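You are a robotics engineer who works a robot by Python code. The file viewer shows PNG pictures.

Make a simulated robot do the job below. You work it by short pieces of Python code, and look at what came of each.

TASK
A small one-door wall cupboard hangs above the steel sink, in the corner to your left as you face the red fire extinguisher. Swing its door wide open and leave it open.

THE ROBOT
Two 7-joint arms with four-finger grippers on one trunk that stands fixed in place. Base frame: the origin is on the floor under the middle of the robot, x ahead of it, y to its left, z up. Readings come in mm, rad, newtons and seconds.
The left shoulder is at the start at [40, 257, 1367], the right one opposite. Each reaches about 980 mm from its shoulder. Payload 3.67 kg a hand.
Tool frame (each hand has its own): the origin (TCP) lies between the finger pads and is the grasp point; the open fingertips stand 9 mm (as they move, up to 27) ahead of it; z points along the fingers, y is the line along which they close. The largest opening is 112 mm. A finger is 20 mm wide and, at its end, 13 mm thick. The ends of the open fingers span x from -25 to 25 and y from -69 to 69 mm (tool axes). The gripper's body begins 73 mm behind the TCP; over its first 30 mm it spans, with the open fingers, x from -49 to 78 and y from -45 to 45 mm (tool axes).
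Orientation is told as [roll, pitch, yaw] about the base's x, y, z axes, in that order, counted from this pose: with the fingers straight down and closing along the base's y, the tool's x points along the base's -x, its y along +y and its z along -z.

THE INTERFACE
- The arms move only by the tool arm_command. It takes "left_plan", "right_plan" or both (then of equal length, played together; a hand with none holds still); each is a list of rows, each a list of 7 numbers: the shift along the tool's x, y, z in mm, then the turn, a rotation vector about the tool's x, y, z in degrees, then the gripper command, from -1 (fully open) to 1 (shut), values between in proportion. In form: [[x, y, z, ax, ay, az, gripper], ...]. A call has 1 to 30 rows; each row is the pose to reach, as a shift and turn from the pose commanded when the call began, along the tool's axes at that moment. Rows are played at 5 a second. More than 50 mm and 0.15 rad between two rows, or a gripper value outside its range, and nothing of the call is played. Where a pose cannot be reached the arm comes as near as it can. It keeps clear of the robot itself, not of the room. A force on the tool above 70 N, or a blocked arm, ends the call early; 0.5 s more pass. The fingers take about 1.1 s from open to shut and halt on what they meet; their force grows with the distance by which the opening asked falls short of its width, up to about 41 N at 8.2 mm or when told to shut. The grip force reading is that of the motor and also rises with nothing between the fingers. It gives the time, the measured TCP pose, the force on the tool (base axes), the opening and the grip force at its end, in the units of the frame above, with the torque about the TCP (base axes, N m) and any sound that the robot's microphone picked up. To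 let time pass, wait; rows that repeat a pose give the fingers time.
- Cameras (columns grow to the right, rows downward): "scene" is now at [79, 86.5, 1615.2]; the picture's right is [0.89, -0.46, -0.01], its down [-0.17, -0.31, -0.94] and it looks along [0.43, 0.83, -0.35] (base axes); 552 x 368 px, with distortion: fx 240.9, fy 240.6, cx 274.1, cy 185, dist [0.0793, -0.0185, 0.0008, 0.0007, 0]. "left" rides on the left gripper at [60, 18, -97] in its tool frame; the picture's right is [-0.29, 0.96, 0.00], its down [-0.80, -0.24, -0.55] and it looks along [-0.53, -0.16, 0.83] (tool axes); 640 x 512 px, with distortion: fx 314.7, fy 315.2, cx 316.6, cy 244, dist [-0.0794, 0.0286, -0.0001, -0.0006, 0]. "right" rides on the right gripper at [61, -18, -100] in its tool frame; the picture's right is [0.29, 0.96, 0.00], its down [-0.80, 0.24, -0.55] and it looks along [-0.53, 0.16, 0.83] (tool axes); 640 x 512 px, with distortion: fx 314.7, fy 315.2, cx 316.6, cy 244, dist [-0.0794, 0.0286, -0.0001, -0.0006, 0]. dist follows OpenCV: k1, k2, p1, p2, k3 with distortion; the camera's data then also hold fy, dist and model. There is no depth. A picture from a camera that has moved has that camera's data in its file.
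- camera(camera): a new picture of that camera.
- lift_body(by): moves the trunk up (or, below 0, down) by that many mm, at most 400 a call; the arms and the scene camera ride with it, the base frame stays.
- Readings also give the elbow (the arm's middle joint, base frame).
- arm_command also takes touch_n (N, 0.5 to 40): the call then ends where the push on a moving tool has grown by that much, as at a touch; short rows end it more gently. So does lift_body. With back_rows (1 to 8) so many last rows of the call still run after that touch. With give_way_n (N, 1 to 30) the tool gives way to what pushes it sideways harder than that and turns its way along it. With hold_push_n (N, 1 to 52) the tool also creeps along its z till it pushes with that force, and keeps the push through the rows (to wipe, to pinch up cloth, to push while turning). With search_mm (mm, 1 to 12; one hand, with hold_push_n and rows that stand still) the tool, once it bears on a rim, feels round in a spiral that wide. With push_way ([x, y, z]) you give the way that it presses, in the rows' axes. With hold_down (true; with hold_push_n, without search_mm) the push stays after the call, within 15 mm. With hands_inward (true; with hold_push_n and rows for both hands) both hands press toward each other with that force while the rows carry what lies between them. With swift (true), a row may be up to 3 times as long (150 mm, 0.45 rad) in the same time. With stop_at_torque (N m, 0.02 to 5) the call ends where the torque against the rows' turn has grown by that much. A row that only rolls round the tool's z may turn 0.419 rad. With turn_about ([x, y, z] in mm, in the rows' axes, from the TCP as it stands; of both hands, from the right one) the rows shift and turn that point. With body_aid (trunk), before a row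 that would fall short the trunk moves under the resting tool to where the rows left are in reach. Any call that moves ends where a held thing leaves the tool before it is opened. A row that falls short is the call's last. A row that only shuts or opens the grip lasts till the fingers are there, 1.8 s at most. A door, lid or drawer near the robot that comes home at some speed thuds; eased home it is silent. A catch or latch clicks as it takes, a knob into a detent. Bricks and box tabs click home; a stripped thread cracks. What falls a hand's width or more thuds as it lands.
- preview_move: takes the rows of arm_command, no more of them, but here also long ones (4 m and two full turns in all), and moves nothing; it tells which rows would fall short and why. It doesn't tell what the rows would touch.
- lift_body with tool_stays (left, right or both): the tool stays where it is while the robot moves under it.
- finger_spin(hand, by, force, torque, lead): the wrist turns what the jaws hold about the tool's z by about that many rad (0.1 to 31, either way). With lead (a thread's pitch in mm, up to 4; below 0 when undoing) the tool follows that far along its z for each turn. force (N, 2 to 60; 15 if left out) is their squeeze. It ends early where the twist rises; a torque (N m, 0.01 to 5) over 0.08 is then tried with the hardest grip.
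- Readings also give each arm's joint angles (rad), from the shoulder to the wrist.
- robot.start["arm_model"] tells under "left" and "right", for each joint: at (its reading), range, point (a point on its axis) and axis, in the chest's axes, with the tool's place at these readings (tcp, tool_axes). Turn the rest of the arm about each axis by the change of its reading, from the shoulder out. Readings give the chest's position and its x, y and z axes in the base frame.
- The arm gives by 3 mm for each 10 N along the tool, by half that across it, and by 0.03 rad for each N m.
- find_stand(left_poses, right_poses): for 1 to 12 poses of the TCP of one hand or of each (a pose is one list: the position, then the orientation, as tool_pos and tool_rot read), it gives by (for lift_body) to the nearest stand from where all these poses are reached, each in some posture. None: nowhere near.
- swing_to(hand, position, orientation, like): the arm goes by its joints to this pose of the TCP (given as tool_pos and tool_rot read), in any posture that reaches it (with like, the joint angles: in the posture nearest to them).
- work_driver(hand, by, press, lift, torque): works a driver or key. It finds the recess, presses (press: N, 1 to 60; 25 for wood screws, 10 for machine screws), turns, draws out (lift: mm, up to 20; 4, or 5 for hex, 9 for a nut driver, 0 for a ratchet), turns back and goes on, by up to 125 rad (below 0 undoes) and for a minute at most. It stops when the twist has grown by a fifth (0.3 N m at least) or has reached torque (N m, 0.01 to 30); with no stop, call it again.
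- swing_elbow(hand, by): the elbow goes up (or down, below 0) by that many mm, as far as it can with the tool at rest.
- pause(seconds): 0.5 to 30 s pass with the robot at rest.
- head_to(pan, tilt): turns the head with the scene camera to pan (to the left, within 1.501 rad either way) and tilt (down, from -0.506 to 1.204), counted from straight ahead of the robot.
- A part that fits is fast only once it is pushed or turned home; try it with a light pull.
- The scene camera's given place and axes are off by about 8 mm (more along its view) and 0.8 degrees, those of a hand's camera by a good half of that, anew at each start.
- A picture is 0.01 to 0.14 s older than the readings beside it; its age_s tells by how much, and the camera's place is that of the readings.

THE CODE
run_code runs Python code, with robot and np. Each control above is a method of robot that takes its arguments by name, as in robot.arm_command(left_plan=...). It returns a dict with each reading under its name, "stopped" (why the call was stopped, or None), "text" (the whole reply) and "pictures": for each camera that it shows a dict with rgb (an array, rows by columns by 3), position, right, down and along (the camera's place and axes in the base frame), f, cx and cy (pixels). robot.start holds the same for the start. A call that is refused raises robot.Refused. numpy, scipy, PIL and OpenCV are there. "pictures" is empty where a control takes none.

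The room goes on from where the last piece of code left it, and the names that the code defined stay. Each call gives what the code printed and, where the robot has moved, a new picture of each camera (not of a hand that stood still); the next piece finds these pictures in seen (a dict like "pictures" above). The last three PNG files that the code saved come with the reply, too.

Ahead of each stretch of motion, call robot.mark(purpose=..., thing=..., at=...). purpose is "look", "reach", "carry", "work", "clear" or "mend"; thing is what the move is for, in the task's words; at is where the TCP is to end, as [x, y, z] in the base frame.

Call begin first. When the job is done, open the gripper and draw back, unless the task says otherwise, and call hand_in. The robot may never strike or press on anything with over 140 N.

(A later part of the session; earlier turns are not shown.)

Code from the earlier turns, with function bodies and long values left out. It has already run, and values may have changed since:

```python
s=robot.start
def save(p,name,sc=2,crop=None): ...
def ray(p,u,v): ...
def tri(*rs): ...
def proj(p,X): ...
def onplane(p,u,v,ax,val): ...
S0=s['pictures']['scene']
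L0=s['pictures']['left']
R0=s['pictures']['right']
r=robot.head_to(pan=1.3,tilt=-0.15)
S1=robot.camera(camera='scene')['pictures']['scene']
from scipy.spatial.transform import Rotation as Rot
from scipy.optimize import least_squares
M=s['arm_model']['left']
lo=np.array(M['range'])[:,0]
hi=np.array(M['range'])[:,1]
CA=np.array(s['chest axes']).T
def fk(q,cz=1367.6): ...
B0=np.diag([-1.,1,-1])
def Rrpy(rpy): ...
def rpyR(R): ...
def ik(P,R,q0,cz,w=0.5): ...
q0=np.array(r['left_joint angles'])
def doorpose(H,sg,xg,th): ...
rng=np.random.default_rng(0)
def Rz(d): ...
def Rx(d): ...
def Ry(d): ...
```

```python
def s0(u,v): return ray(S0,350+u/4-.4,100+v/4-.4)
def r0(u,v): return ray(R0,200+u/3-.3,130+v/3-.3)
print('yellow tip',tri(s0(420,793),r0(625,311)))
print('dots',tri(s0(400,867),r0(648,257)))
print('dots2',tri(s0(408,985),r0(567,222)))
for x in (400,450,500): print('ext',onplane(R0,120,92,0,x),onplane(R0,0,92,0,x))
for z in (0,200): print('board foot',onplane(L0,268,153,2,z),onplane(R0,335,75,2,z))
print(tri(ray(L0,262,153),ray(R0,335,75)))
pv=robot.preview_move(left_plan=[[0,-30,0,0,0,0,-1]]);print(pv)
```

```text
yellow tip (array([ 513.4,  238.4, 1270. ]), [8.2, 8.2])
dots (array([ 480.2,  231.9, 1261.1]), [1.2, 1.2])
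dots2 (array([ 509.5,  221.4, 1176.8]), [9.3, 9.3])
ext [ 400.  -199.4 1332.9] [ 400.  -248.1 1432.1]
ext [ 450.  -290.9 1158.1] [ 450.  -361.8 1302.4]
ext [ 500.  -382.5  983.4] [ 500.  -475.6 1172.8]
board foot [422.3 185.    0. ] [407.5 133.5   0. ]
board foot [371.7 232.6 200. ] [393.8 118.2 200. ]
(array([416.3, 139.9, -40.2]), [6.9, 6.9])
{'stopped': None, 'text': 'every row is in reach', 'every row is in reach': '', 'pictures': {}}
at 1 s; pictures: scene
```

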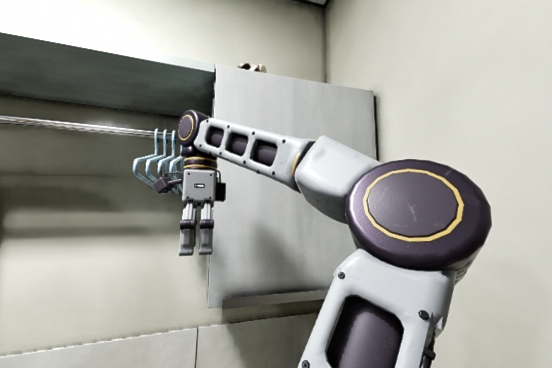

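```python
def brief(r):
    print({k:r[k] for k in ('stopped','t','left_tool_pos','left_tool_rot','left_contact_force','left_wrist_torque','left_gripper_width','left_gripper_force','left_joint angles','left_elbow','chest position')})
def rows_from(P0,R0_,poses):
    out=[]
    for P,R,g in poses:
        out.append([float(v) for v in np.r_[R0_.T@(np.array(P)-P0),np.degrees(Rot.from_matrix(R0_.T@R).as_rotvec()),g]])
    return out
def ease(n):
    t=np.arange(1,n+1)/n
    return 0.5-0.5*np.cos(np.pi*t)
def slerp(Ra,Rb,u): return Rot.from_rotvec(Rot.from_matrix(Rb@Ra.T).as_rotvec()*u).as_matrix()@Ra
robot.mark(purpose="reach",thing="pull of the cupboard door",at=[200,590,1487])
r=robot.lift_body(by=-320);brief(r)
S2=robot.camera(camera='scene')['pictures']['scene'];L2=robot.camera(camera='left')['pictures']['left']
Pc=np.array(r['left_tool_pos']);Rc=Rrpy(r['left_tool_rot'])
Pt=np.array([200,590,1487.]);Rt=Rx(90)@B0
plan=rows_from(Pc,Rc,[(Pc+(Pt-Pc)*u,slerp(Rc,Rt,u),-1+0.8*u) for u in ease(18)])
pv=robot.preview_move(left_plan=plan);print(pv['text'])
if r['stopped'] is None and pv['text'].startswith('every'):
    r=robot.arm_command(left_plan=plan);brief(r);Pc,Rc=Pt,Rt
save(S2,'a.png',2)
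```

```text
{'stopped': None, 't': 5.8, 'left_tool_pos': [47.4, 576.3, 1298.2], 'left_tool_rot': [0.004, 0.002, 0.002], 'left_contact_force': [-0.7, -1.4, -0.5], 'left_wrist_torque': [-0.01, 0.04, 0.05], 'left_gripper_width': 111.9, 'left_gripper_force': 0.0, 'left_joint angles': [2.482, 0.007, 0.836, 1.597, 0.524, 1.97, 0.935], 'left_elbow': [240.4, 280.9, 1338.6], 'chest position': [8.0, -2.6, 1047.2]}
every row is in reach
{'stopped': None, 't': 10.3, 'left_tool_pos': [198.9, 591.3, 1486.3], 'left_tool_rot': [1.57, 0.0, 0.001], 'left_contact_force': [0.0, 0.0, -0.2], 'left_wrist_torque': [0.01, -0.01, 0.03], 'left_gripper_width': 66.8, 'left_gripper_force': 0.0, 'left_joint angles': [1.827, -0.14, 0.375, 1.944, 1.571, 1.175, 0.976], 'left_elbow': [369.5, 219.8, 1162.5], 'chest position': [8.5, -2.8, 1047.7]}
at 10 s; pictures: scene, right, left, a.png
```

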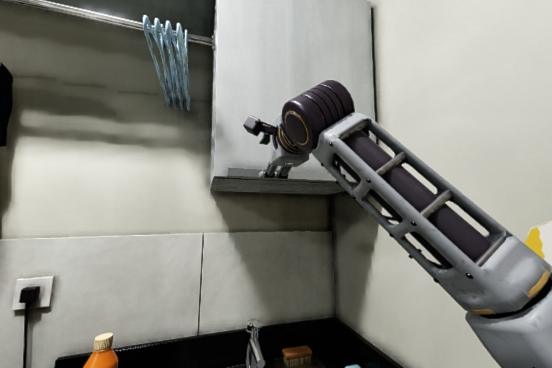

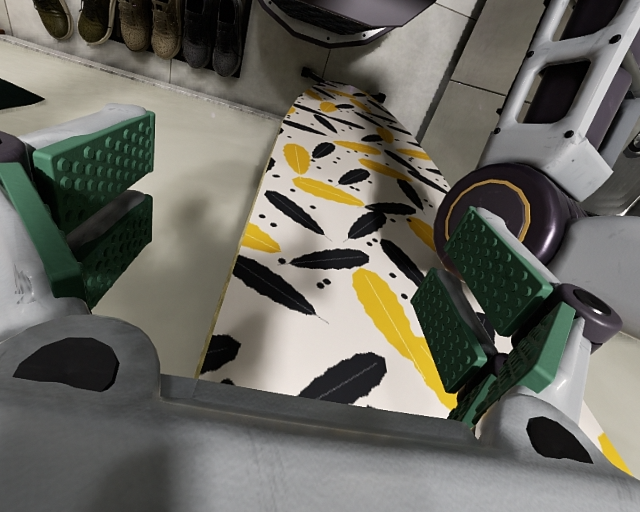

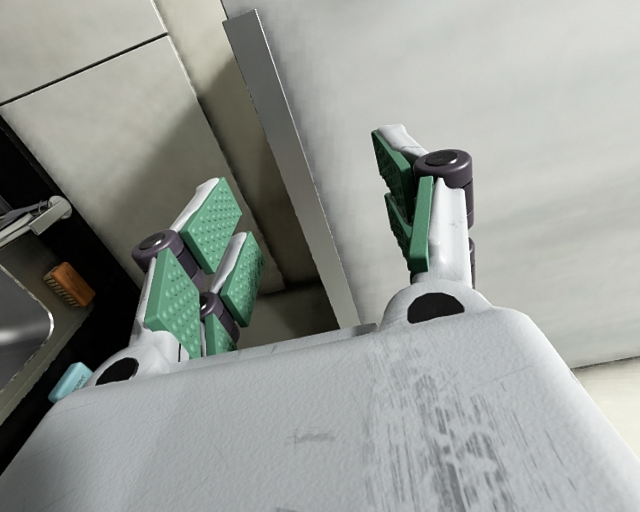

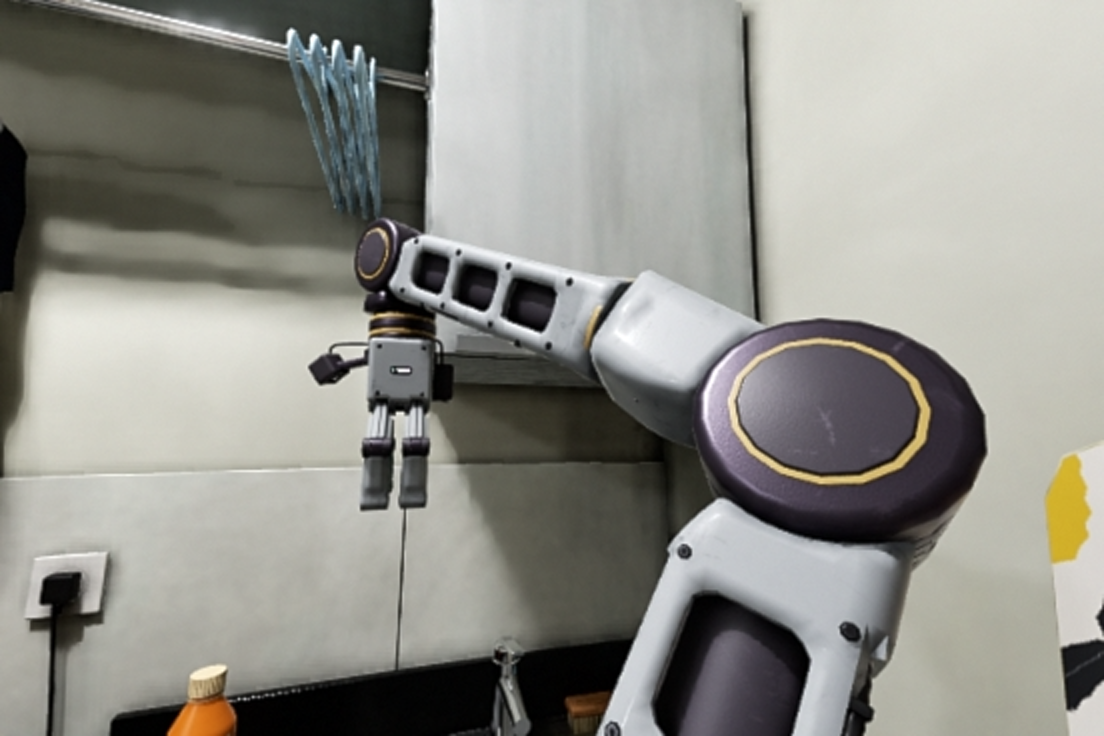

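```python
def avg(cam,n=6):
    ps=[robot.camera(camera=cam)['pictures'][cam] for _ in range(n)]
    p=dict(ps[-1]);p['rgb']=np.mean([q['rgb'].astype(float) for q in ps],0).astype(np.uint8);return p
S3=seen['scene'];L3=seen['left'];R3=seen['right']
save(L3,'a.png',10,(200,0,300,70))
save(S3,'b.png',10,(200,150,340,205))
save(L3,'c.png',6,(280,230,400,350))
print(L3['position'],S3['position'])
```

```text
[ 139.5  493.4 1503.9] [  55.4   88.1 1347.2]
at 10 s; pictures: a.png, b.png, c.png
```

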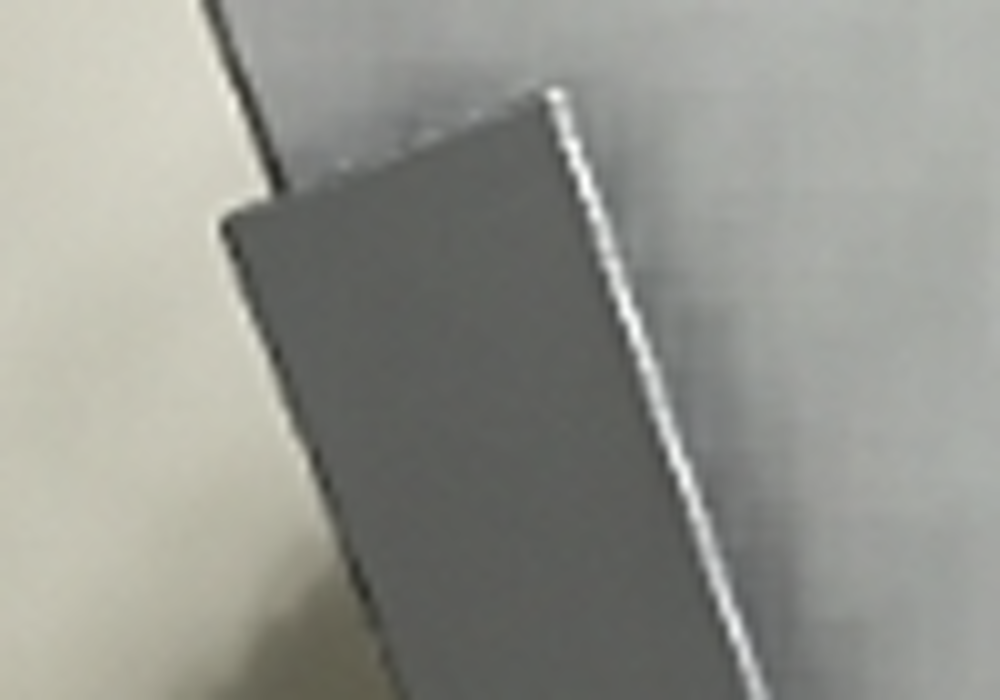

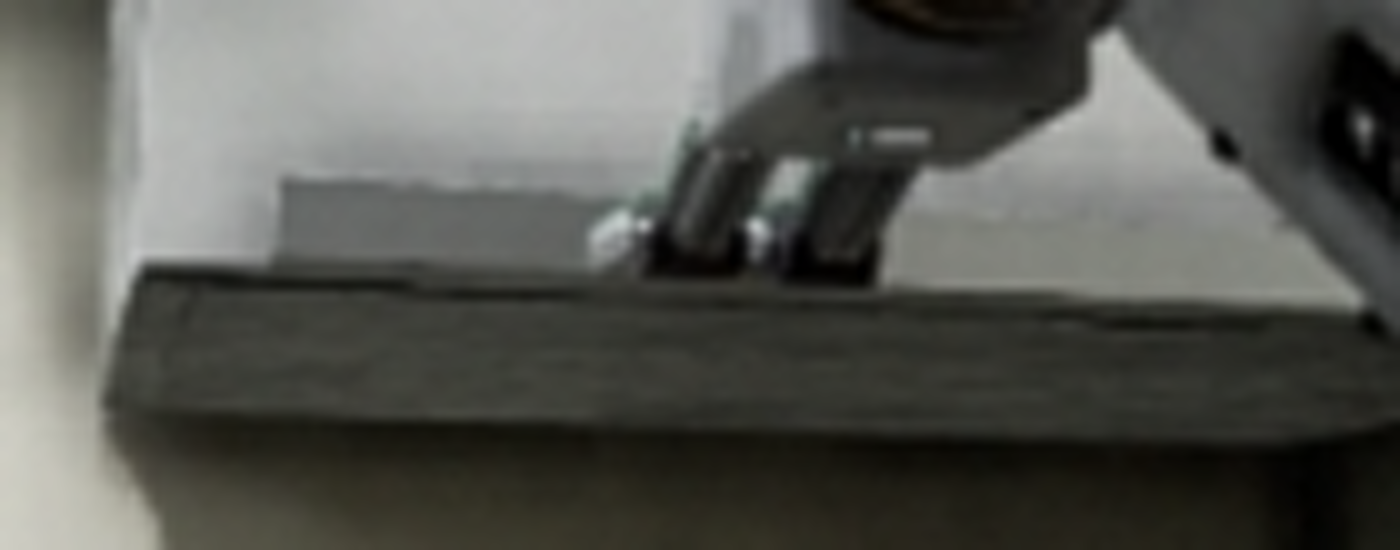

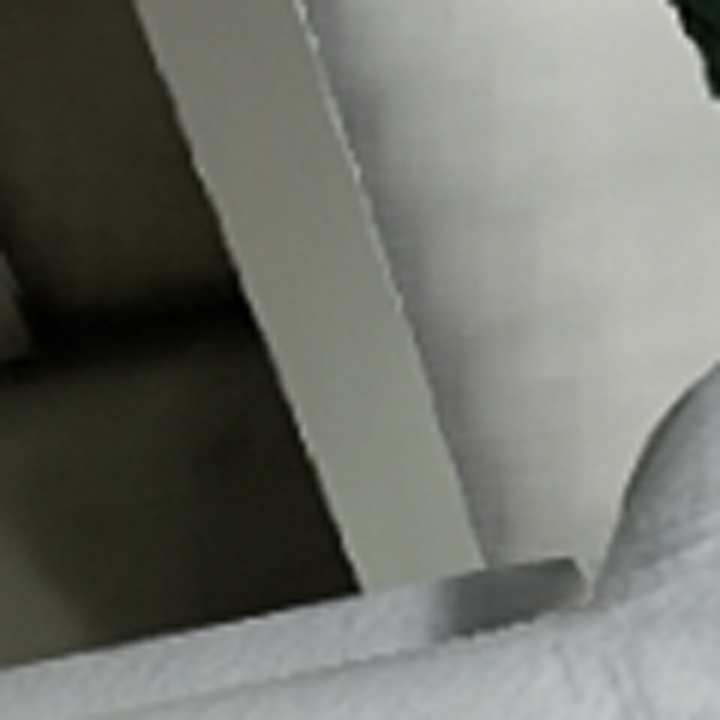

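```python
def z(p,x0,y0,sc,u,v): return ray(p,x0+u/sc-.5,y0+v/sc-.5)
top=[z(L3,200,0,10,558,88),z(S3,200,150,10,281,178),z(S1,195,270,8,221,236),z(S0,120,120,8,335,263)]
bot=[z(L3,200,0,10,220,216),z(S3,200,150,10,279,259),z(S1,195,270,8,218,316),z(S0,120,120,8,350,333)]
cor=[z(S3,200,150,10,140,264),z(S1,195,270,8,110,302),z(S0,120,120,8,222,330),z(L0,440,60,6,291,350)]
print(tri(*top),tri(*top[1:]));print(tri(*bot),tri(*bot[1:]));print(tri(*cor),tri(*cor[:3]))
for y in (680,690):
    print([onplane(L3,u,v,1,y) for u,v in ((255.3,8.3),(221.5,21.1),(280+485/6-.5,230+568/6-.5),(280+360/6-.5,230+590/6-.5))])
print('door bottom',onplane(L3,221,0,1,703))
print('back corner',onplane(S3,210,190.3,2,1476))
```

```text
(array([ 106. ,  718.1, 1483.4]), [11.6, 5.7, 5.3, 1.6]) (array([ 103.3,  712.1, 1487.1]), [0.3, 2.4, 2.3])
(array([ 106.1,  714.7, 1462.3]), [11.5, 4.8, 5.8, 1.9]) (array([ 103.4,  712.2, 1465.7]), [0.3, 2.6, 2.7])
(array([  71.3,  708.2, 1468.8]), [6.8, 5.7, 2.9, 3.7]) (array([  71.1,  731.7, 1466.4]), [1.9, 0.9, 2.5])
[array([ 117.6,  680. , 1479.3]), array([ 117.4,  680. , 1461.2]), array([ 348.8,  680. , 1480.4]), array([ 348.,  680., 1462.])]
[array([ 116.4,  690. , 1478. ]), array([ 116.3,  690. , 1458.9]), array([ 360. ,  690. , 1479.1]), array([ 359.2,  690. , 1459.7])]
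door bottom [ 105.8  703.  1459.9]
back corner [  65.2 1108.4 1476. ]
at 10 s; pictures: none, as the robot has not moved
```

```python
def line(Pt,Rt,g0,g1,n,**kw):
    global Pc,Rc,r
    Pt=np.array(Pt,float)
    plan=rows_from(Pc,Rc,[(Pc+(Pt-Pc)*u,slerp(Rc,Rt,u),g0+(g1-g0)*u) for u in ease(n)])
    r=robot.arm_command(left_plan=plan,**kw);brief(r)
    if r['stopped'] is None: Pc,Rc=Pt,Rt
    else: Pc=np.array(r['left_tool_pos']);Rc=Rrpy(r['left_tool_rot'])
    return r
robot.mark(purpose="reach",thing="pull of the cupboard door",at=[200,660,1468])
line([200,660,1468],Rt,-0.2,0.15,6)
L4=robot.camera(camera='left')['pictures']['left']
save(L4,'a.png',2)
```

```text
{'stopped': None, 't': 12.0, 'left_tool_pos': [198.8, 661.5, 1466.4], 'left_tool_rot': [1.571, 0.002, 0.001], 'left_contact_force': [0.4, 0.5, 0.7], 'left_wrist_torque': [0.02, 0.0, -0.01], 'left_gripper_width': 48.8, 'left_gripper_force': 0.0, 'left_joint angles': [1.836, -0.058, 0.504, 1.929, 1.7, 1.079, 0.935], 'left_elbow': [373.9, 254.0, 1170.3], 'chest position': [7.8, -3.1, 1047.4]}
at 12 s; pictures: scene, left, a.png
```

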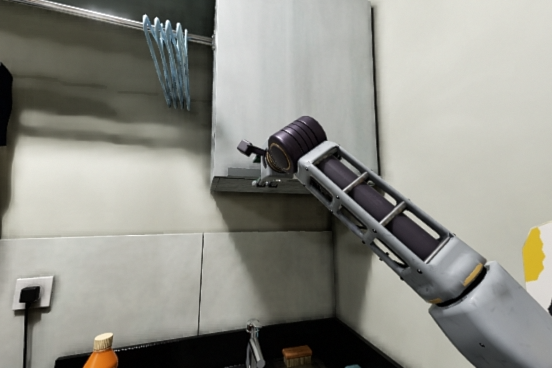

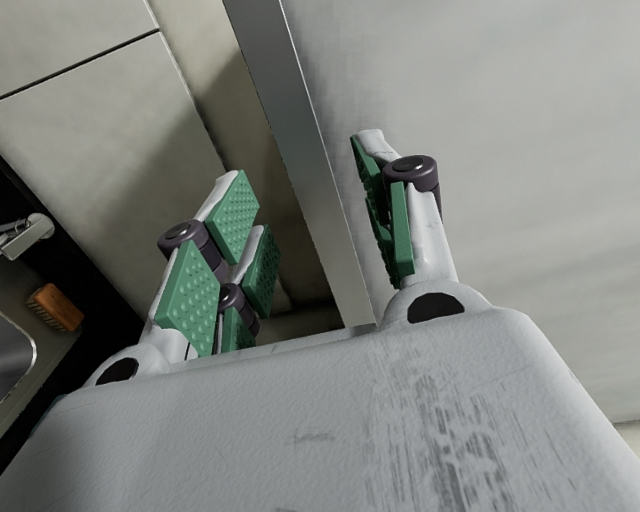

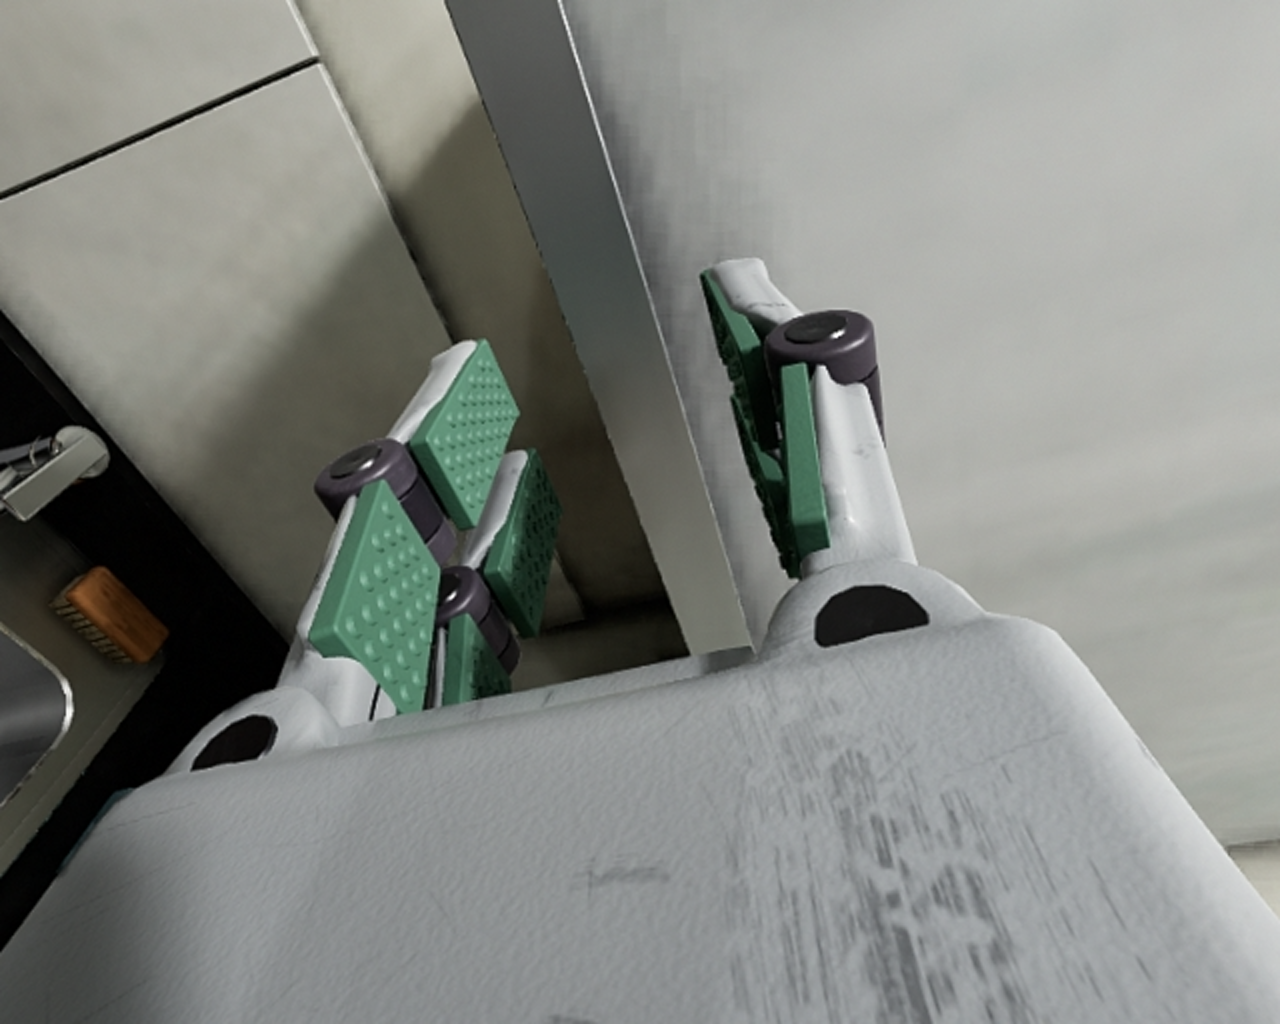

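```python
def edge(p,v,u0,w=5):
    g=p['rgb'][v-1:v+2].astype(float).mean(0)
    d=np.abs(np.diff(g,axis=0)).sum(1)[u0-w:u0+w]
    d=np.where(d>0.4*d.max(),d,0)
    return u0-w+0.5+(d*np.arange(len(d))).sum()/d.sum()
def slopes(p,a,b):
    out=[]
    for t in np.linspace(.08,.92,12):
        u,v=np.array(a)*(1-t)+np.array(b)*t
        e=edge(p,int(v),int(round(u)));o,d=ray(p,e,int(v));out.append(d[2]/d[1])
    return np.array(out)
A3t=slopes(L3,(255.3,8.3),(360,324));A3b=slopes(L3,(221.5,21),(339.5,328))
A4t=slopes(L4,(280,0),(376,323));A4b=slopes(L4,(222,0),(345,327))
for a in (A3t,A3b,A4t,A4b): print((a*100).round(1))
for a,b in ((A3t,A4t),(A3b,A4b)):
    a=np.median(a);b=np.median(b);p=L3['position'];q=L4['position']
    y=(q[2]-p[2]+a*p[1]-b*q[1])/(a-b);print(y,p[2]+a*(y-p[1]))
w3=np.median(A3t)-np.median(A3b);w4=np.median(A4t)-np.median(A4b)
y=(w4*q[1]-w3*p[1])/(w4-w3);print('scale',y,w4*(y-q[1]),q[2]+np.median(A4t)*(y-q[1]),q[2]+np.median(A4b)*(y-q[1]),q)
print('pad corners',onplane(L4,350,136,0,198.8-25),onplane(L4,242.5,170,0,198.8-25))
```

```text
[-13.4 -13.2 -13.2 -13.2 -13.2 -13.2 -13.1 -13.1 -13.  -12.8 -12.5 -12.6]
[-22.9 -22.9 -23.  -22.7 -22.9 -22.7 -22.7 -22.6 -22.6 -22.7 -22.6 -22.5]
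[-6.5 -6.4 -6.4 -6.3 -6.3 -6.2 -6.2 -6.1 -6.  -6.  -6.  -5.4]
[-20.7 -20.6 -20.5 -20.4 -20.3 -20.4 -20.5 -20.2 -20.3 -20.2 -20.3 -20.1]
727.8620092285071 1473.1356846916378
766.5709131744095 1442.0136080482275
scale 708.2858893083336 20.48633560640829 1474.3552344429174 1453.8688988365093 [ 139.5  563.1 1483.4]
pad corners [ 173.8  686.7 1486.6] [ 173.8  685.  1441.7]
at 12 s; pictures: none, as the robot has not moved
```

```python
robot.mark(purpose="reach",thing="pull of the cupboard door",at=[200,702,1468])
zs=[5,10,15,20,25,30,34]+list(np.arange(37,68,2.5))
plan=[[0,0,float(d),0,0,0,0.15+0.15*min(1,d/30)] for d in zs]
r=robot.arm_command(left_plan=plan,touch_n=3);print(r['text'])
```

```text
t: 14.1
left_tool_pos: [199.6, 693.0, 1468.1]
left_tool_rot: [1.566, 0.002, -0.005]
left_contact_force: [-0.2, -1.3, 1.7]
left_wrist_torque: [0.0, 0.01, 0.01]
left_gripper_width: 39.3
left_gripper_force: 0.3
left_joint angles: [1.864, -0.014, 0.553, 1.88, 1.742, 1.051, 0.93]
left_elbow: [369.9, 269.0, 1173.4]
right_tool_pos: [350.8, 21.4, 1296.4]
right_tool_rot: [0.003, 0.002, -0.003]
right_contact_force: [-0.7, 0.1, 0.8]
right_wrist_torque: [-0.02, 0.01, -0.01]
right_gripper_width: 112.2
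right_gripper_force: 0.0
right_joint angles: [2.501, 0.255, -1.47, 1.353, -0.693, 2.007, -1.787]
right_elbow: [244.3, -315.8, 1329.4]
left joints allow a turn about the tool's z of: [4.712, -1.92]
trunk travel left (down, up): [-168.0, 346.0]
chest position: [7.9, -3.1, 1047.4]
chest axes: [[1.0, 0.0001, -0.0075], [-0.0001, 1.0, 0.0029], [0.0075, -0.0029, 1.0]]
head pan, tilt: [1.302, -0.148]
stopped in row 8 (left hand): the force on the tool changed by as much as was asked; the commanded pose now lies on the row's line, as far along as the tool got
at 14 s; pictures: scene, left
```

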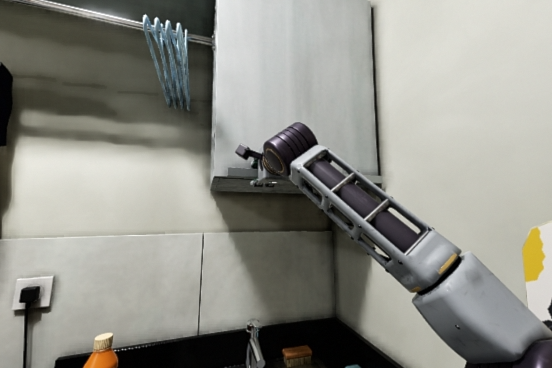

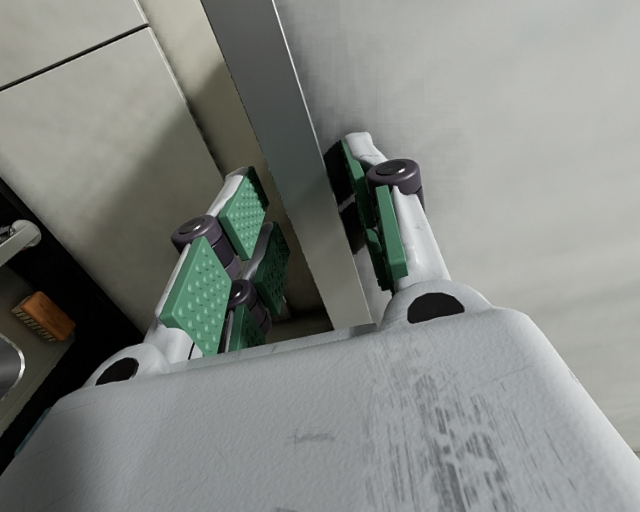

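```python
L5=seen['left'];S5=seen['scene']
A5t=slopes(L5,(273,0),(376,323));A5b=slopes(L5,(201,0),(334,329))
print((A5t*100).round(1),(A5b*100).round(1))
w5=np.median(A5t)-np.median(A5b);u=L5['position']
for w,p in ((w3,L3['position']),(w4,L4['position'])):
    y=(w5*u[1]-w*p[1])/(w5-w);print('scale',y,w5*(y-u[1]),u[2]+np.median(A5t)*(y-u[1]),u[2]+np.median(A5b)*(y-u[1]),u)
print('pad corners',onplane(L5,341,140,0,199.6-25),onplane(L5,251,167,0,199.6-25))
save(L5,'a.png',4,(160,90,440,350));save(S5,'b.png',6,(200,110,400,210))
```

```text
[-8.6 -8.5 -8.5 -8.4 -8.4 -8.4 -8.2 -7.9 -8.  -7.8 -7.9 -7.7] [-26.6 -26.6 -26.4 -26.3 -26.3 -26.2 -26.1 -26.  -26.  -26.2 -25.9 -25.8]
scale 709.9678815341248 20.64668981736109 1475.026466516452 1454.3797766990908 [ 138.5  594.5 1484.6]
scale 712.0095842469705 21.01176452083117 1474.8571873279436 1453.8454228071123 [ 138.5  594.5 1484.6]
pad corners [ 174.6  719.5 1483.6] [ 174.6  719.6 1445.1]
at 14 s; pictures: a.png, b.png
```

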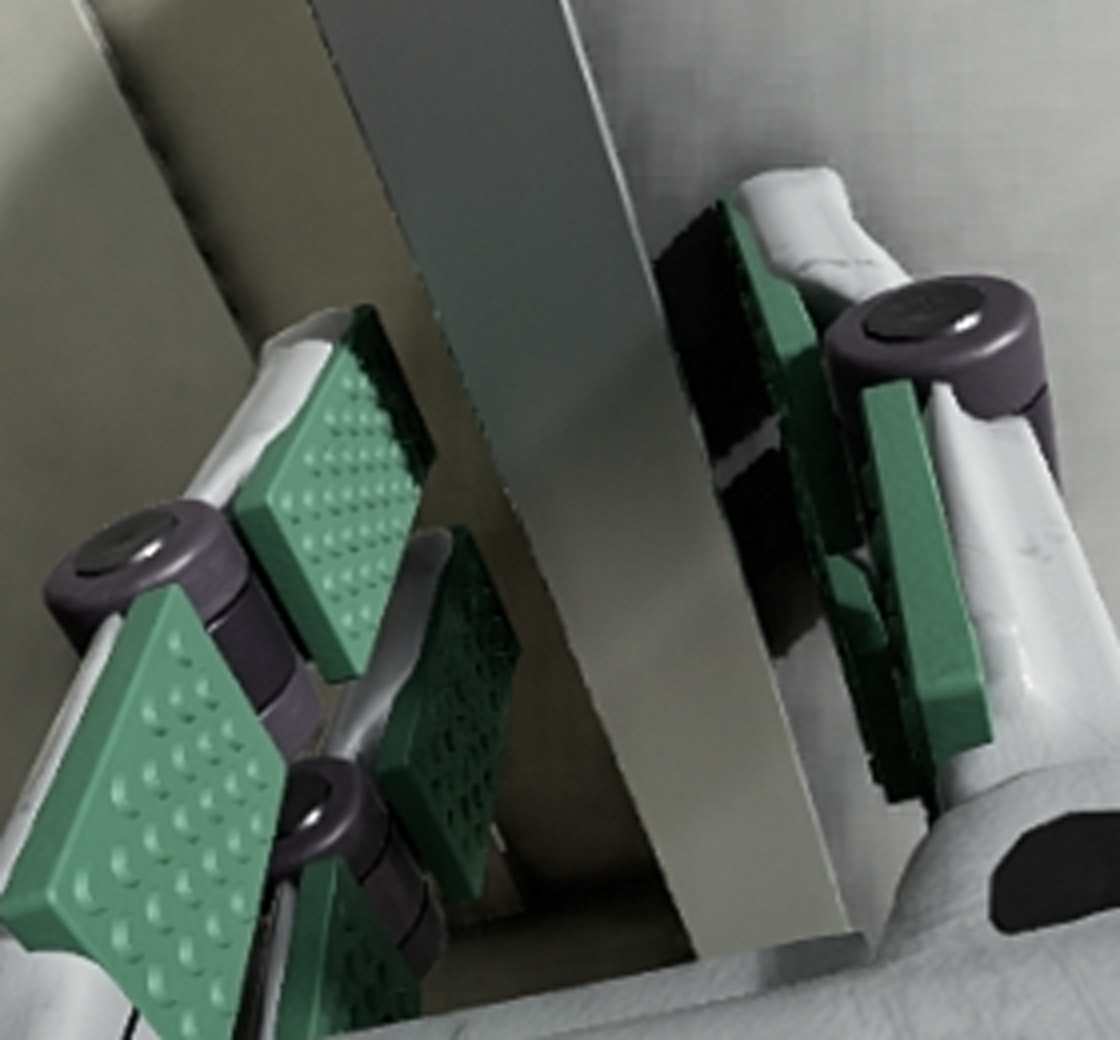

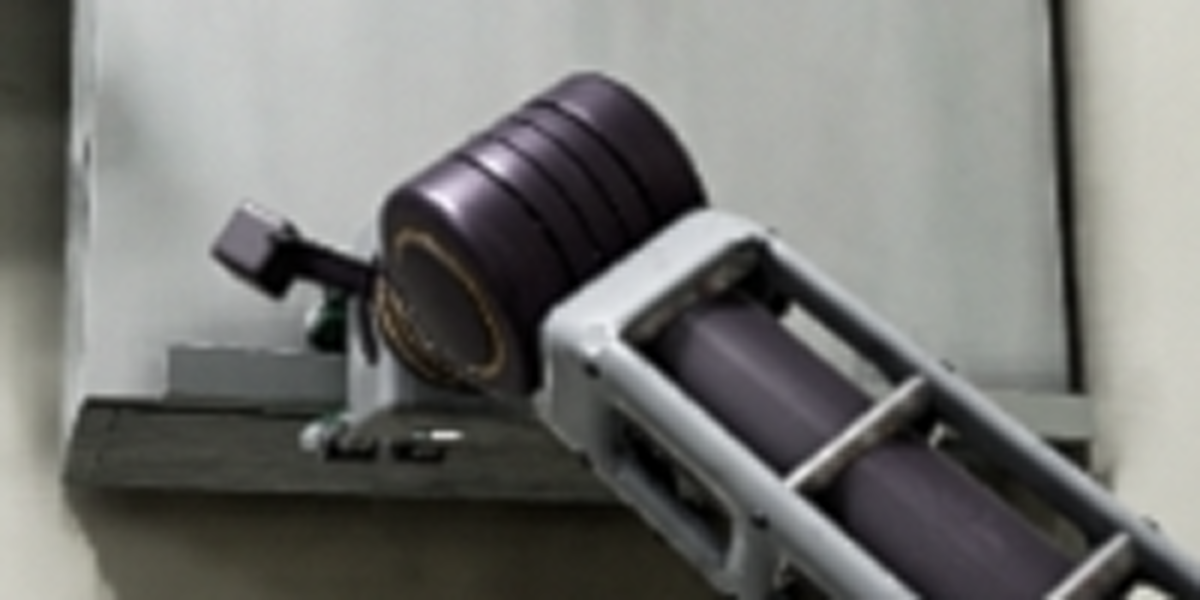

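```python
robot.mark(purpose="reach",thing="pull of the cupboard door",at=[200,692,1468])
r=robot.arm_command(left_plan=[[0,0,-0.8,0,0,0,0.6],[0,0,-0.8,0,0,0,1]]);print(r['text'])
```

```text
t: 15.0
left_tool_pos: [200.0, 692.2, 1468.2]
left_tool_rot: [1.566, 0.0, -0.003]
left_contact_force: [0.8, 0.7, 3.5]
left_wrist_torque: [-0.11, 0.0, 0.08]
left_gripper_width: 21.7
left_gripper_force: 41.0
left_joint angles: [1.866, -0.014, 0.552, 1.878, 1.738, 1.051, 0.935]
left_elbow: [369.9, 269.0, 1173.4]
right_tool_pos: [350.7, 21.2, 1296.4]
right_tool_rot: [0.003, 0.002, -0.003]
right_contact_force: [-0.2, 0.7, -0.2]
right_wrist_torque: [-0.01, -0.01, 0.0]
right_gripper_width: 112.2
right_gripper_force: 0.1
right_joint angles: [2.501, 0.255, -1.47, 1.353, -0.693, 2.007, -1.787]
right_elbow: [244.3, -315.8, 1329.4]
left joints allow a turn about the tool's z of: [4.712, -1.92]
trunk travel left (down, up): [-168.0, 346.0]
chest position: [7.8, -3.0, 1047.4]
chest axes: [[1.0, 0.0, -0.0074], [0.0, 1.0, 0.0029], [0.0074, -0.0029, 1.0]]
head pan, tilt: [1.302, -0.148]
at 15 s; pictures: scene, left
```

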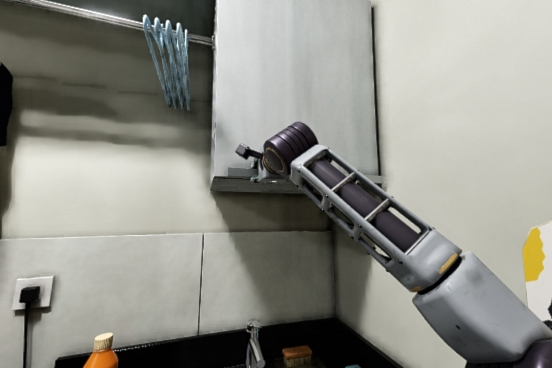

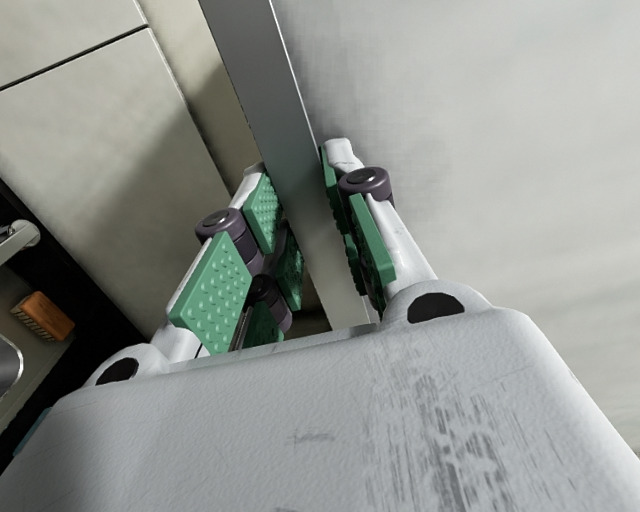

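```python
L6=seen['left'];S6=seen['scene']
robot.mark(purpose="work",thing="cupboard door",at=[200,676,1468])
r=robot.arm_command(left_plan=[[0,0,-d,0,0,0,1] for d in (2,5,9,13,16)],give_way_n=5);print(r['text'])
S7=robot.camera(camera='scene')['pictures']['scene'];save(S7,'a.png',5,(190,0,400,210))
```

```text
t: 16.5
left_tool_pos: [198.7, 682.1, 1467.9]
left_tool_rot: [1.537, 0.002, -0.041]
left_contact_force: [-3.7, 10.4, -1.6]
left_wrist_torque: [0.42, 0.16, -1.05]
left_gripper_width: 21.1
left_gripper_force: 41.4
left_joint angles: [1.897, -0.044, 0.539, 1.883, 1.721, 1.098, 0.908]
left_elbow: [364.4, 259.4, 1183.3]
right_tool_pos: [350.2, 21.7, 1296.8]
right_tool_rot: [0.002, 0.002, -0.003]
right_contact_force: [0.0, -0.5, 0.2]
right_wrist_torque: [0.01, -0.02, -0.01]
right_gripper_width: 112.2
right_gripper_force: 0.1
right_joint angles: [2.501, 0.26, -1.47, 1.356, -0.691, 2.007, -1.787]
right_elbow: [242.9, -314.8, 1329.6]
left joints allow a turn about the tool's z of: [4.014, -1.92]
trunk travel left (down, up): [-168.0, 346.0]
chest position: [7.6, -0.7, 1047.8]
chest axes: [[1.0, 0.0002, -0.007], [-0.0002, 1.0, 0.0011], [0.007, -0.0011, 1.0]]
head pan, tilt: [1.302, -0.148]
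at 16 s; pictures: scene, left, a.png
```

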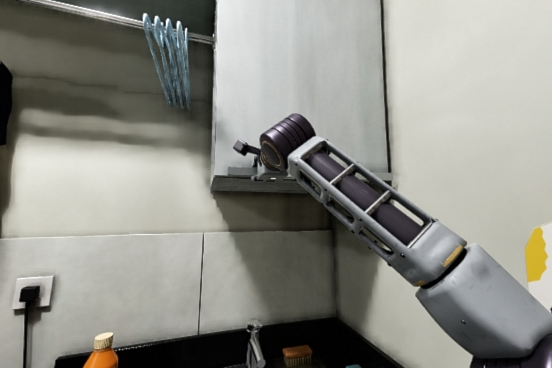

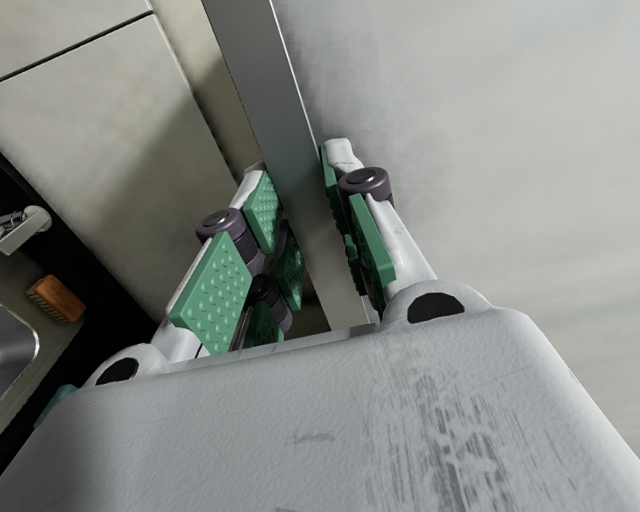

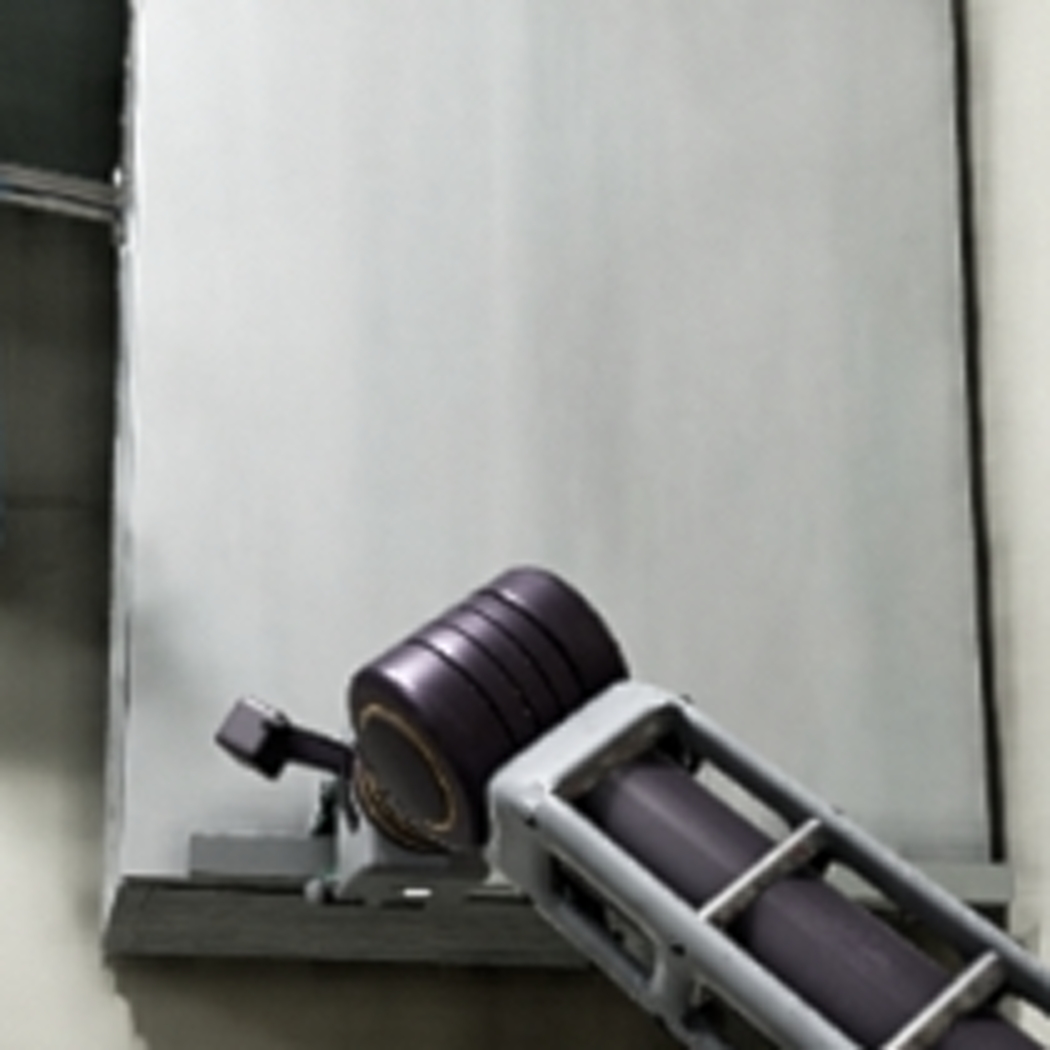

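```python
for nm,p in (('closed',S6),('now',S7)):
    g=p['rgb'].astype(float).mean(2)
    for v in (60,140):
        seg=g[v,365:400];d=np.diff(seg);k=np.argmin(d);u=365+k+.5
        o,dd=ray(p,u,v);print(nm,v,u,onplane(p,u,v,1,722),dd[0]/dd[1])
print(onplane(S6,213.5,175.9,1,722))
def dpose(th,H=(80,730),P0=(200,692,1468.)):
    H=np.array([H[0],H[1],0.]);return H+Rz(-th)@(np.array(P0)-H),Rz(-th)@Rx(90)@B0
qn=np.array(r['left_joint angles']);print(fk(qn,1047.6)[0],r['left_tool_pos'])
for cz in (1047.6,960,885):
    q=qn.copy()
    for th in range(5,96,5):
        q,e=ik(*dpose(th),q,cz)
        if th in(20,40,60,70,75,80,85,90): print(cz,th,q,round(e,1),fk(q,cz)[2][3])
```

```text
closed 60 372.5 [ 571.8  722.  1875.7] 0.8147767464905027
closed 140 376.5 [ 570.1  722.  1602.2] 0.8120565330690134
now 60 382.5 [ 606.7  722.  1878. ] 0.8738644610682028
now 140 385.5 [ 600.2  722.  1602.5] 0.8634544645574183
[  69.1  722.  1464.8]
[ 187.93  682.98 1470.25] [198.7, 682.1, 1467.9]
1047.6 20 [ 2.04 -0.14  0.57  1.99  1.91  1.27  0.59] 0.0 [ 339.76  224.03 1230.92]
1047.6 40 [ 2.31 -0.17  0.62  1.99  1.94  1.59  0.35] 0.0 [ 281.06  215.31 1302.14]
1047.6 60 [ 2.59 -0.11  0.69  1.87  1.91  1.9   0.2 ] 0.0 [ 201.91  237.47 1360.83]
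1047.6 70 [ 2.77 -0.1   0.79  1.77  1.82  1.99  0.14] 0.0 [ 145.32  242.51 1384.43]
1047.6 75 [ 2.9  -0.12  0.88  1.72  1.73  1.99  0.11] 0.0 [ 105.34  238.34 1394.27]
1047.6 80 [ 2.95 -0.13  0.92  1.7   1.7   1.99  0.1 ] 15.8 [  88.57  237.72 1397.  ]
1047.6 85 [ 2.95 -0.13  0.94  1.7   1.71  1.99  0.1 ] 43.1 [  88.96  238.23 1396.97]
1047.6 90 [ 2.95 -0.12  0.95  1.7   1.72  1.99  0.1 ] 70.3 [  89.37  239.81 1396.99]
960 20 [ 2.2  -0.1   0.54  1.7   1.81  1.28  0.73] 0.0 [ 306.98  239.45 1190.21]
960 40 [ 2.44 -0.14  0.61  1.7   1.88  1.54  0.51] 0.0 [ 245.97  224.12 1244.91]
960 60 [ 2.7  -0.1   0.71  1.58  1.9   1.83  0.4 ] 0.0 [ 167.07  240.87 1289.14]
960 70 [ 2.83 -0.05  0.76  1.48  1.9   1.96  0.37] 0.0 [ 124.54  259.74 1302.94]
960 75 [ 2.92 -0.05  0.83  1.42  1.86  1.99  0.36] 0.0 [  94.81  263.39 1308.91]
960 80 [ 2.95 -0.05  0.87  1.43  1.86  1.99  0.35] 20.5 [  87.24  262.36 1310.04]
960 85 [ 2.95 -0.05  0.89  1.44  1.88  1.99  0.34] 46.5 [  87.68  262.88 1309.97]
960 90 [ 2.95 -0.05  0.9   1.45  1.9   1.99  0.35] 72.5 [  88.09  264.92 1309.87]
885 20 [ 2.35 -0.04  0.51  1.4   1.74  1.28  0.88] 0.0 [ 268.94  258.9  1153.7 ]
885 40 [ 2.57 -0.09  0.61  1.4   1.84  1.51  0.67] 0.0 [ 208.2   242.03 1195.14]
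885 60 [ 2.82 -0.05  0.72  1.28  1.9   1.77  0.58] 0.0 [ 129.47  258.55 1226.69]
885 70 [ 2.94 -0.    0.78  1.17  1.93  1.88  0.57] 0.0 [  86.51  278.88 1234.47]
885 75 [2.95 0.08 0.71 1.11 2.07 1.99 0.61] 3.4 [  82.94  305.8  1232.16]
885 80 [2.95 0.07 0.74 1.14 2.09 1.99 0.59] 26.8 [  83.65  304.13 1232.3 ]
885 85 [2.95 0.08 0.76 1.16 2.12 1.99 0.59] 50.5 [  84.15  305.36 1232.07]
885 90 [2.95 0.09 0.78 1.16 2.17 1.99 0.6 ] 74.0 [  84.41  309.75 1231.39]
at 16 s; pictures: none, as the robot has not moved
```

```python
H=(77,730)
Pc=np.array([199.2,677.5,1468.]);Rc=Rrpy([1.542,0,-0.032])
def arc(th0,th1,n,fn,g=1,**kw):
    global Pc,Rc,r
    poses=[(*fn(th0+(th1-th0)*u),g) for u in ease(n)]
    r=robot.arm_command(left_plan=rows_from(Pc,Rc,poses),**kw);brief(r)
    if r['stopped'] is None: Pc,Rc=poses[-1][:2]
    else: Pc=np.array(r['left_tool_pos']);Rc=Rrpy(r['left_tool_rot'])
    print('cmd',Pc,rpyR(Rc).round(3).tolist())
robot.mark(purpose="work",thing="cupboard door",at=dpose(20,H)[0].round().tolist())
arc(4.7,20,7,lambda t:dpose(t,H))
```

```text
{'stopped': None, 't': 18.3, 'left_tool_pos': [182.4, 650.5, 1468.6], 'left_tool_rot': [1.542, 0.001, -0.328], 'left_contact_force': [4.8, -1.6, -5.3], 'left_wrist_torque': [-0.11, 0.24, -0.13], 'left_gripper_width': 21.7, 'left_gripper_force': 40.7, 'left_joint angles': [2.063, -0.138, 0.565, 1.972, 1.861, 1.278, 0.611], 'left_elbow': [336.3, 222.6, 1236.9], 'chest position': [9.4, -2.6, 1048.1]}
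cmd [ 179.59  652.22 1468.  ] [1.571, 0.0, -0.349]
at 18 s; pictures: scene, left
```

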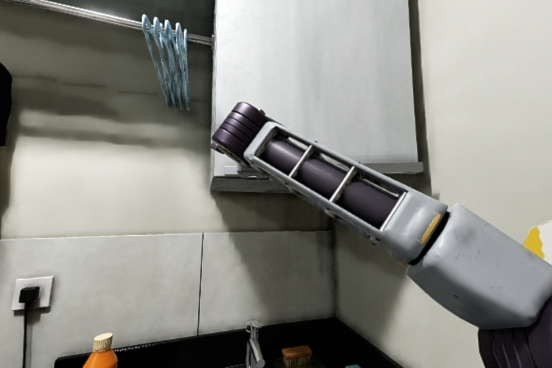

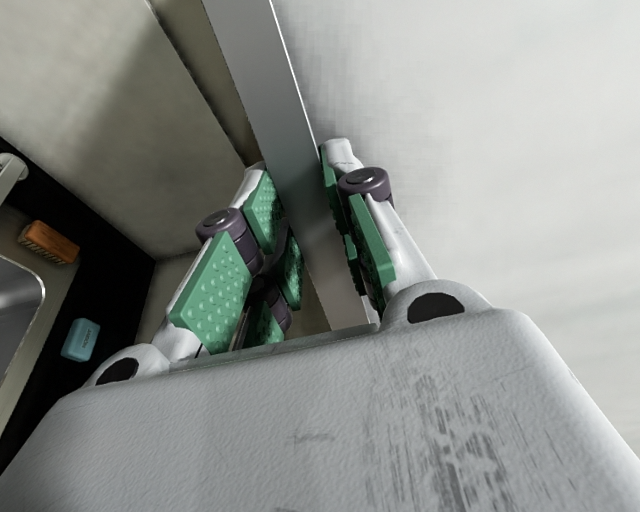

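```python
S8=seen['scene'];L8=seen['left']
g=S8['rgb'].astype(float).mean(2)
for v in (60,140):
    d=np.diff(g[v,400:430]);u=400+np.argmin(d)+.5;o,dd=ray(S8,u,v)
    f=lambda t:(lambda X:(X[0]-o[0])*dd[1]-(X[1]-o[1])*dd[0])(dpose(t[0],H,(570,722,0))[0])
    print(u,least_squares(f,[20.]).x)
for th in (19,19.5,20,20.5):
    Q=Rz(-th)[:2,:2];print(th,np.linalg.solve(np.eye(2)-Q,np.array([182.4,650.5])-Q@np.array([200,691.7])))
def track(poses,q,cz=1047.6,pr=True):
    for i,(P,R,*_) in enumerate(poses):
        q,e=ik(np.array(P)+[-11,1,2],R,q,cz)
        if pr and (i%2==0 or i==len(poses)-1): print(i,np.array(P).round(),q,round(e,1),fk(q,cz)[2][3].round())
    return q
q=np.array(r['left_joint angles'])
q=track([dpose(t,H) for t in range(25,41,5)],q)
P1,R1=dpose(40,H)
P2=dpose(40,H,(230,725,1410))[0];R2=Rz(-40)@Rx(180)@B0
q=track([(P1+(P2-P1)*u,slerp(R1,R2,u)) for u in np.linspace(0,1,11)],q)
q=track([(dpose(t,H,(230,725,1460))[0],Rz(-t)@Rx(180)@B0) for t in range(40,121,10)],q)
save(S8,'a.png',4,(190,0,450,210))
```

```text
410.5 [21.82]
415.5 [21.12]
19 [ 68.1  723.69]
19.5 [ 71.32 722.31]
20 [ 74.37 721.01]
20.5 [ 77.28 719.76]
0 [ 172.  644. 1468.] [ 2.13 -0.16  0.58  2.    1.91  1.35  0.5 ] 0.0 [ 322.  218. 1257.]
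2 [ 156.  628. 1468.] [ 2.27 -0.17  0.6   1.99  1.93  1.51  0.38] 0.0 [ 291.  214. 1292.]
3 [ 147.  622. 1468.] [ 2.34 -0.17  0.62  1.98  1.92  1.59  0.34] 0.0 [ 273.  215. 1310.]
0 [ 147.  622. 1468.] [ 2.34 -0.17  0.62  1.98  1.92  1.59  0.34] 0.0 [ 273.  215. 1310.]
2 [ 156.  623. 1456.] [ 2.26 -0.23  0.71  2.2   2.29  1.49  0.17] 0.0 [ 291.  197. 1288.]
4 [ 164.  624. 1445.] [ 2.21 -0.25  0.88  2.34  2.75  1.47 -0.02] 0.0 [ 306.  193. 1271.]
6 [ 173.  625. 1433.] [ 2.95 -0.38  1.52  2.36  2.84  1.52 -0.82] 15.9 [ 103.  156. 1380.]
8 [ 182.  627. 1422.] [ 2.95 -0.23  1.5   2.31  2.84  1.84 -0.87] 77.8 [ 105.  209. 1392.]
10 [ 191.  628. 1410.] [ 2.95 -0.13  1.55  2.2   2.84  1.99 -0.98] 142.8 [ 107.  244. 1394.]
0 [ 191.  628. 1460.] [ 2.95 -0.12  1.53  2.12  2.84  1.99 -0.96] 139.7 [ 107.  247. 1394.]
2 [ 149.  595. 1460.] [ 2.95 -0.26  1.41  2.28  2.84  1.99 -0.49] 130.8 [ 102.  198. 1390.]
4 [  99.  578. 1460.] [ 2.95 -0.34  1.29  2.36  2.84  1.95 -0.02] 117.1 [  97.  167. 1385.]
6 [  46.  580. 1460.] [ 2.95 -0.34  1.18  2.37  2.84  1.94  0.43] 106.4 [  93.  166. 1385.]
8 [  -4.  600. 1460.] [ 2.95 -0.28  1.08  2.33  2.84  1.93  0.88] 106.0 [  92.  187. 1390.]
at 18 s; pictures: a.png
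```

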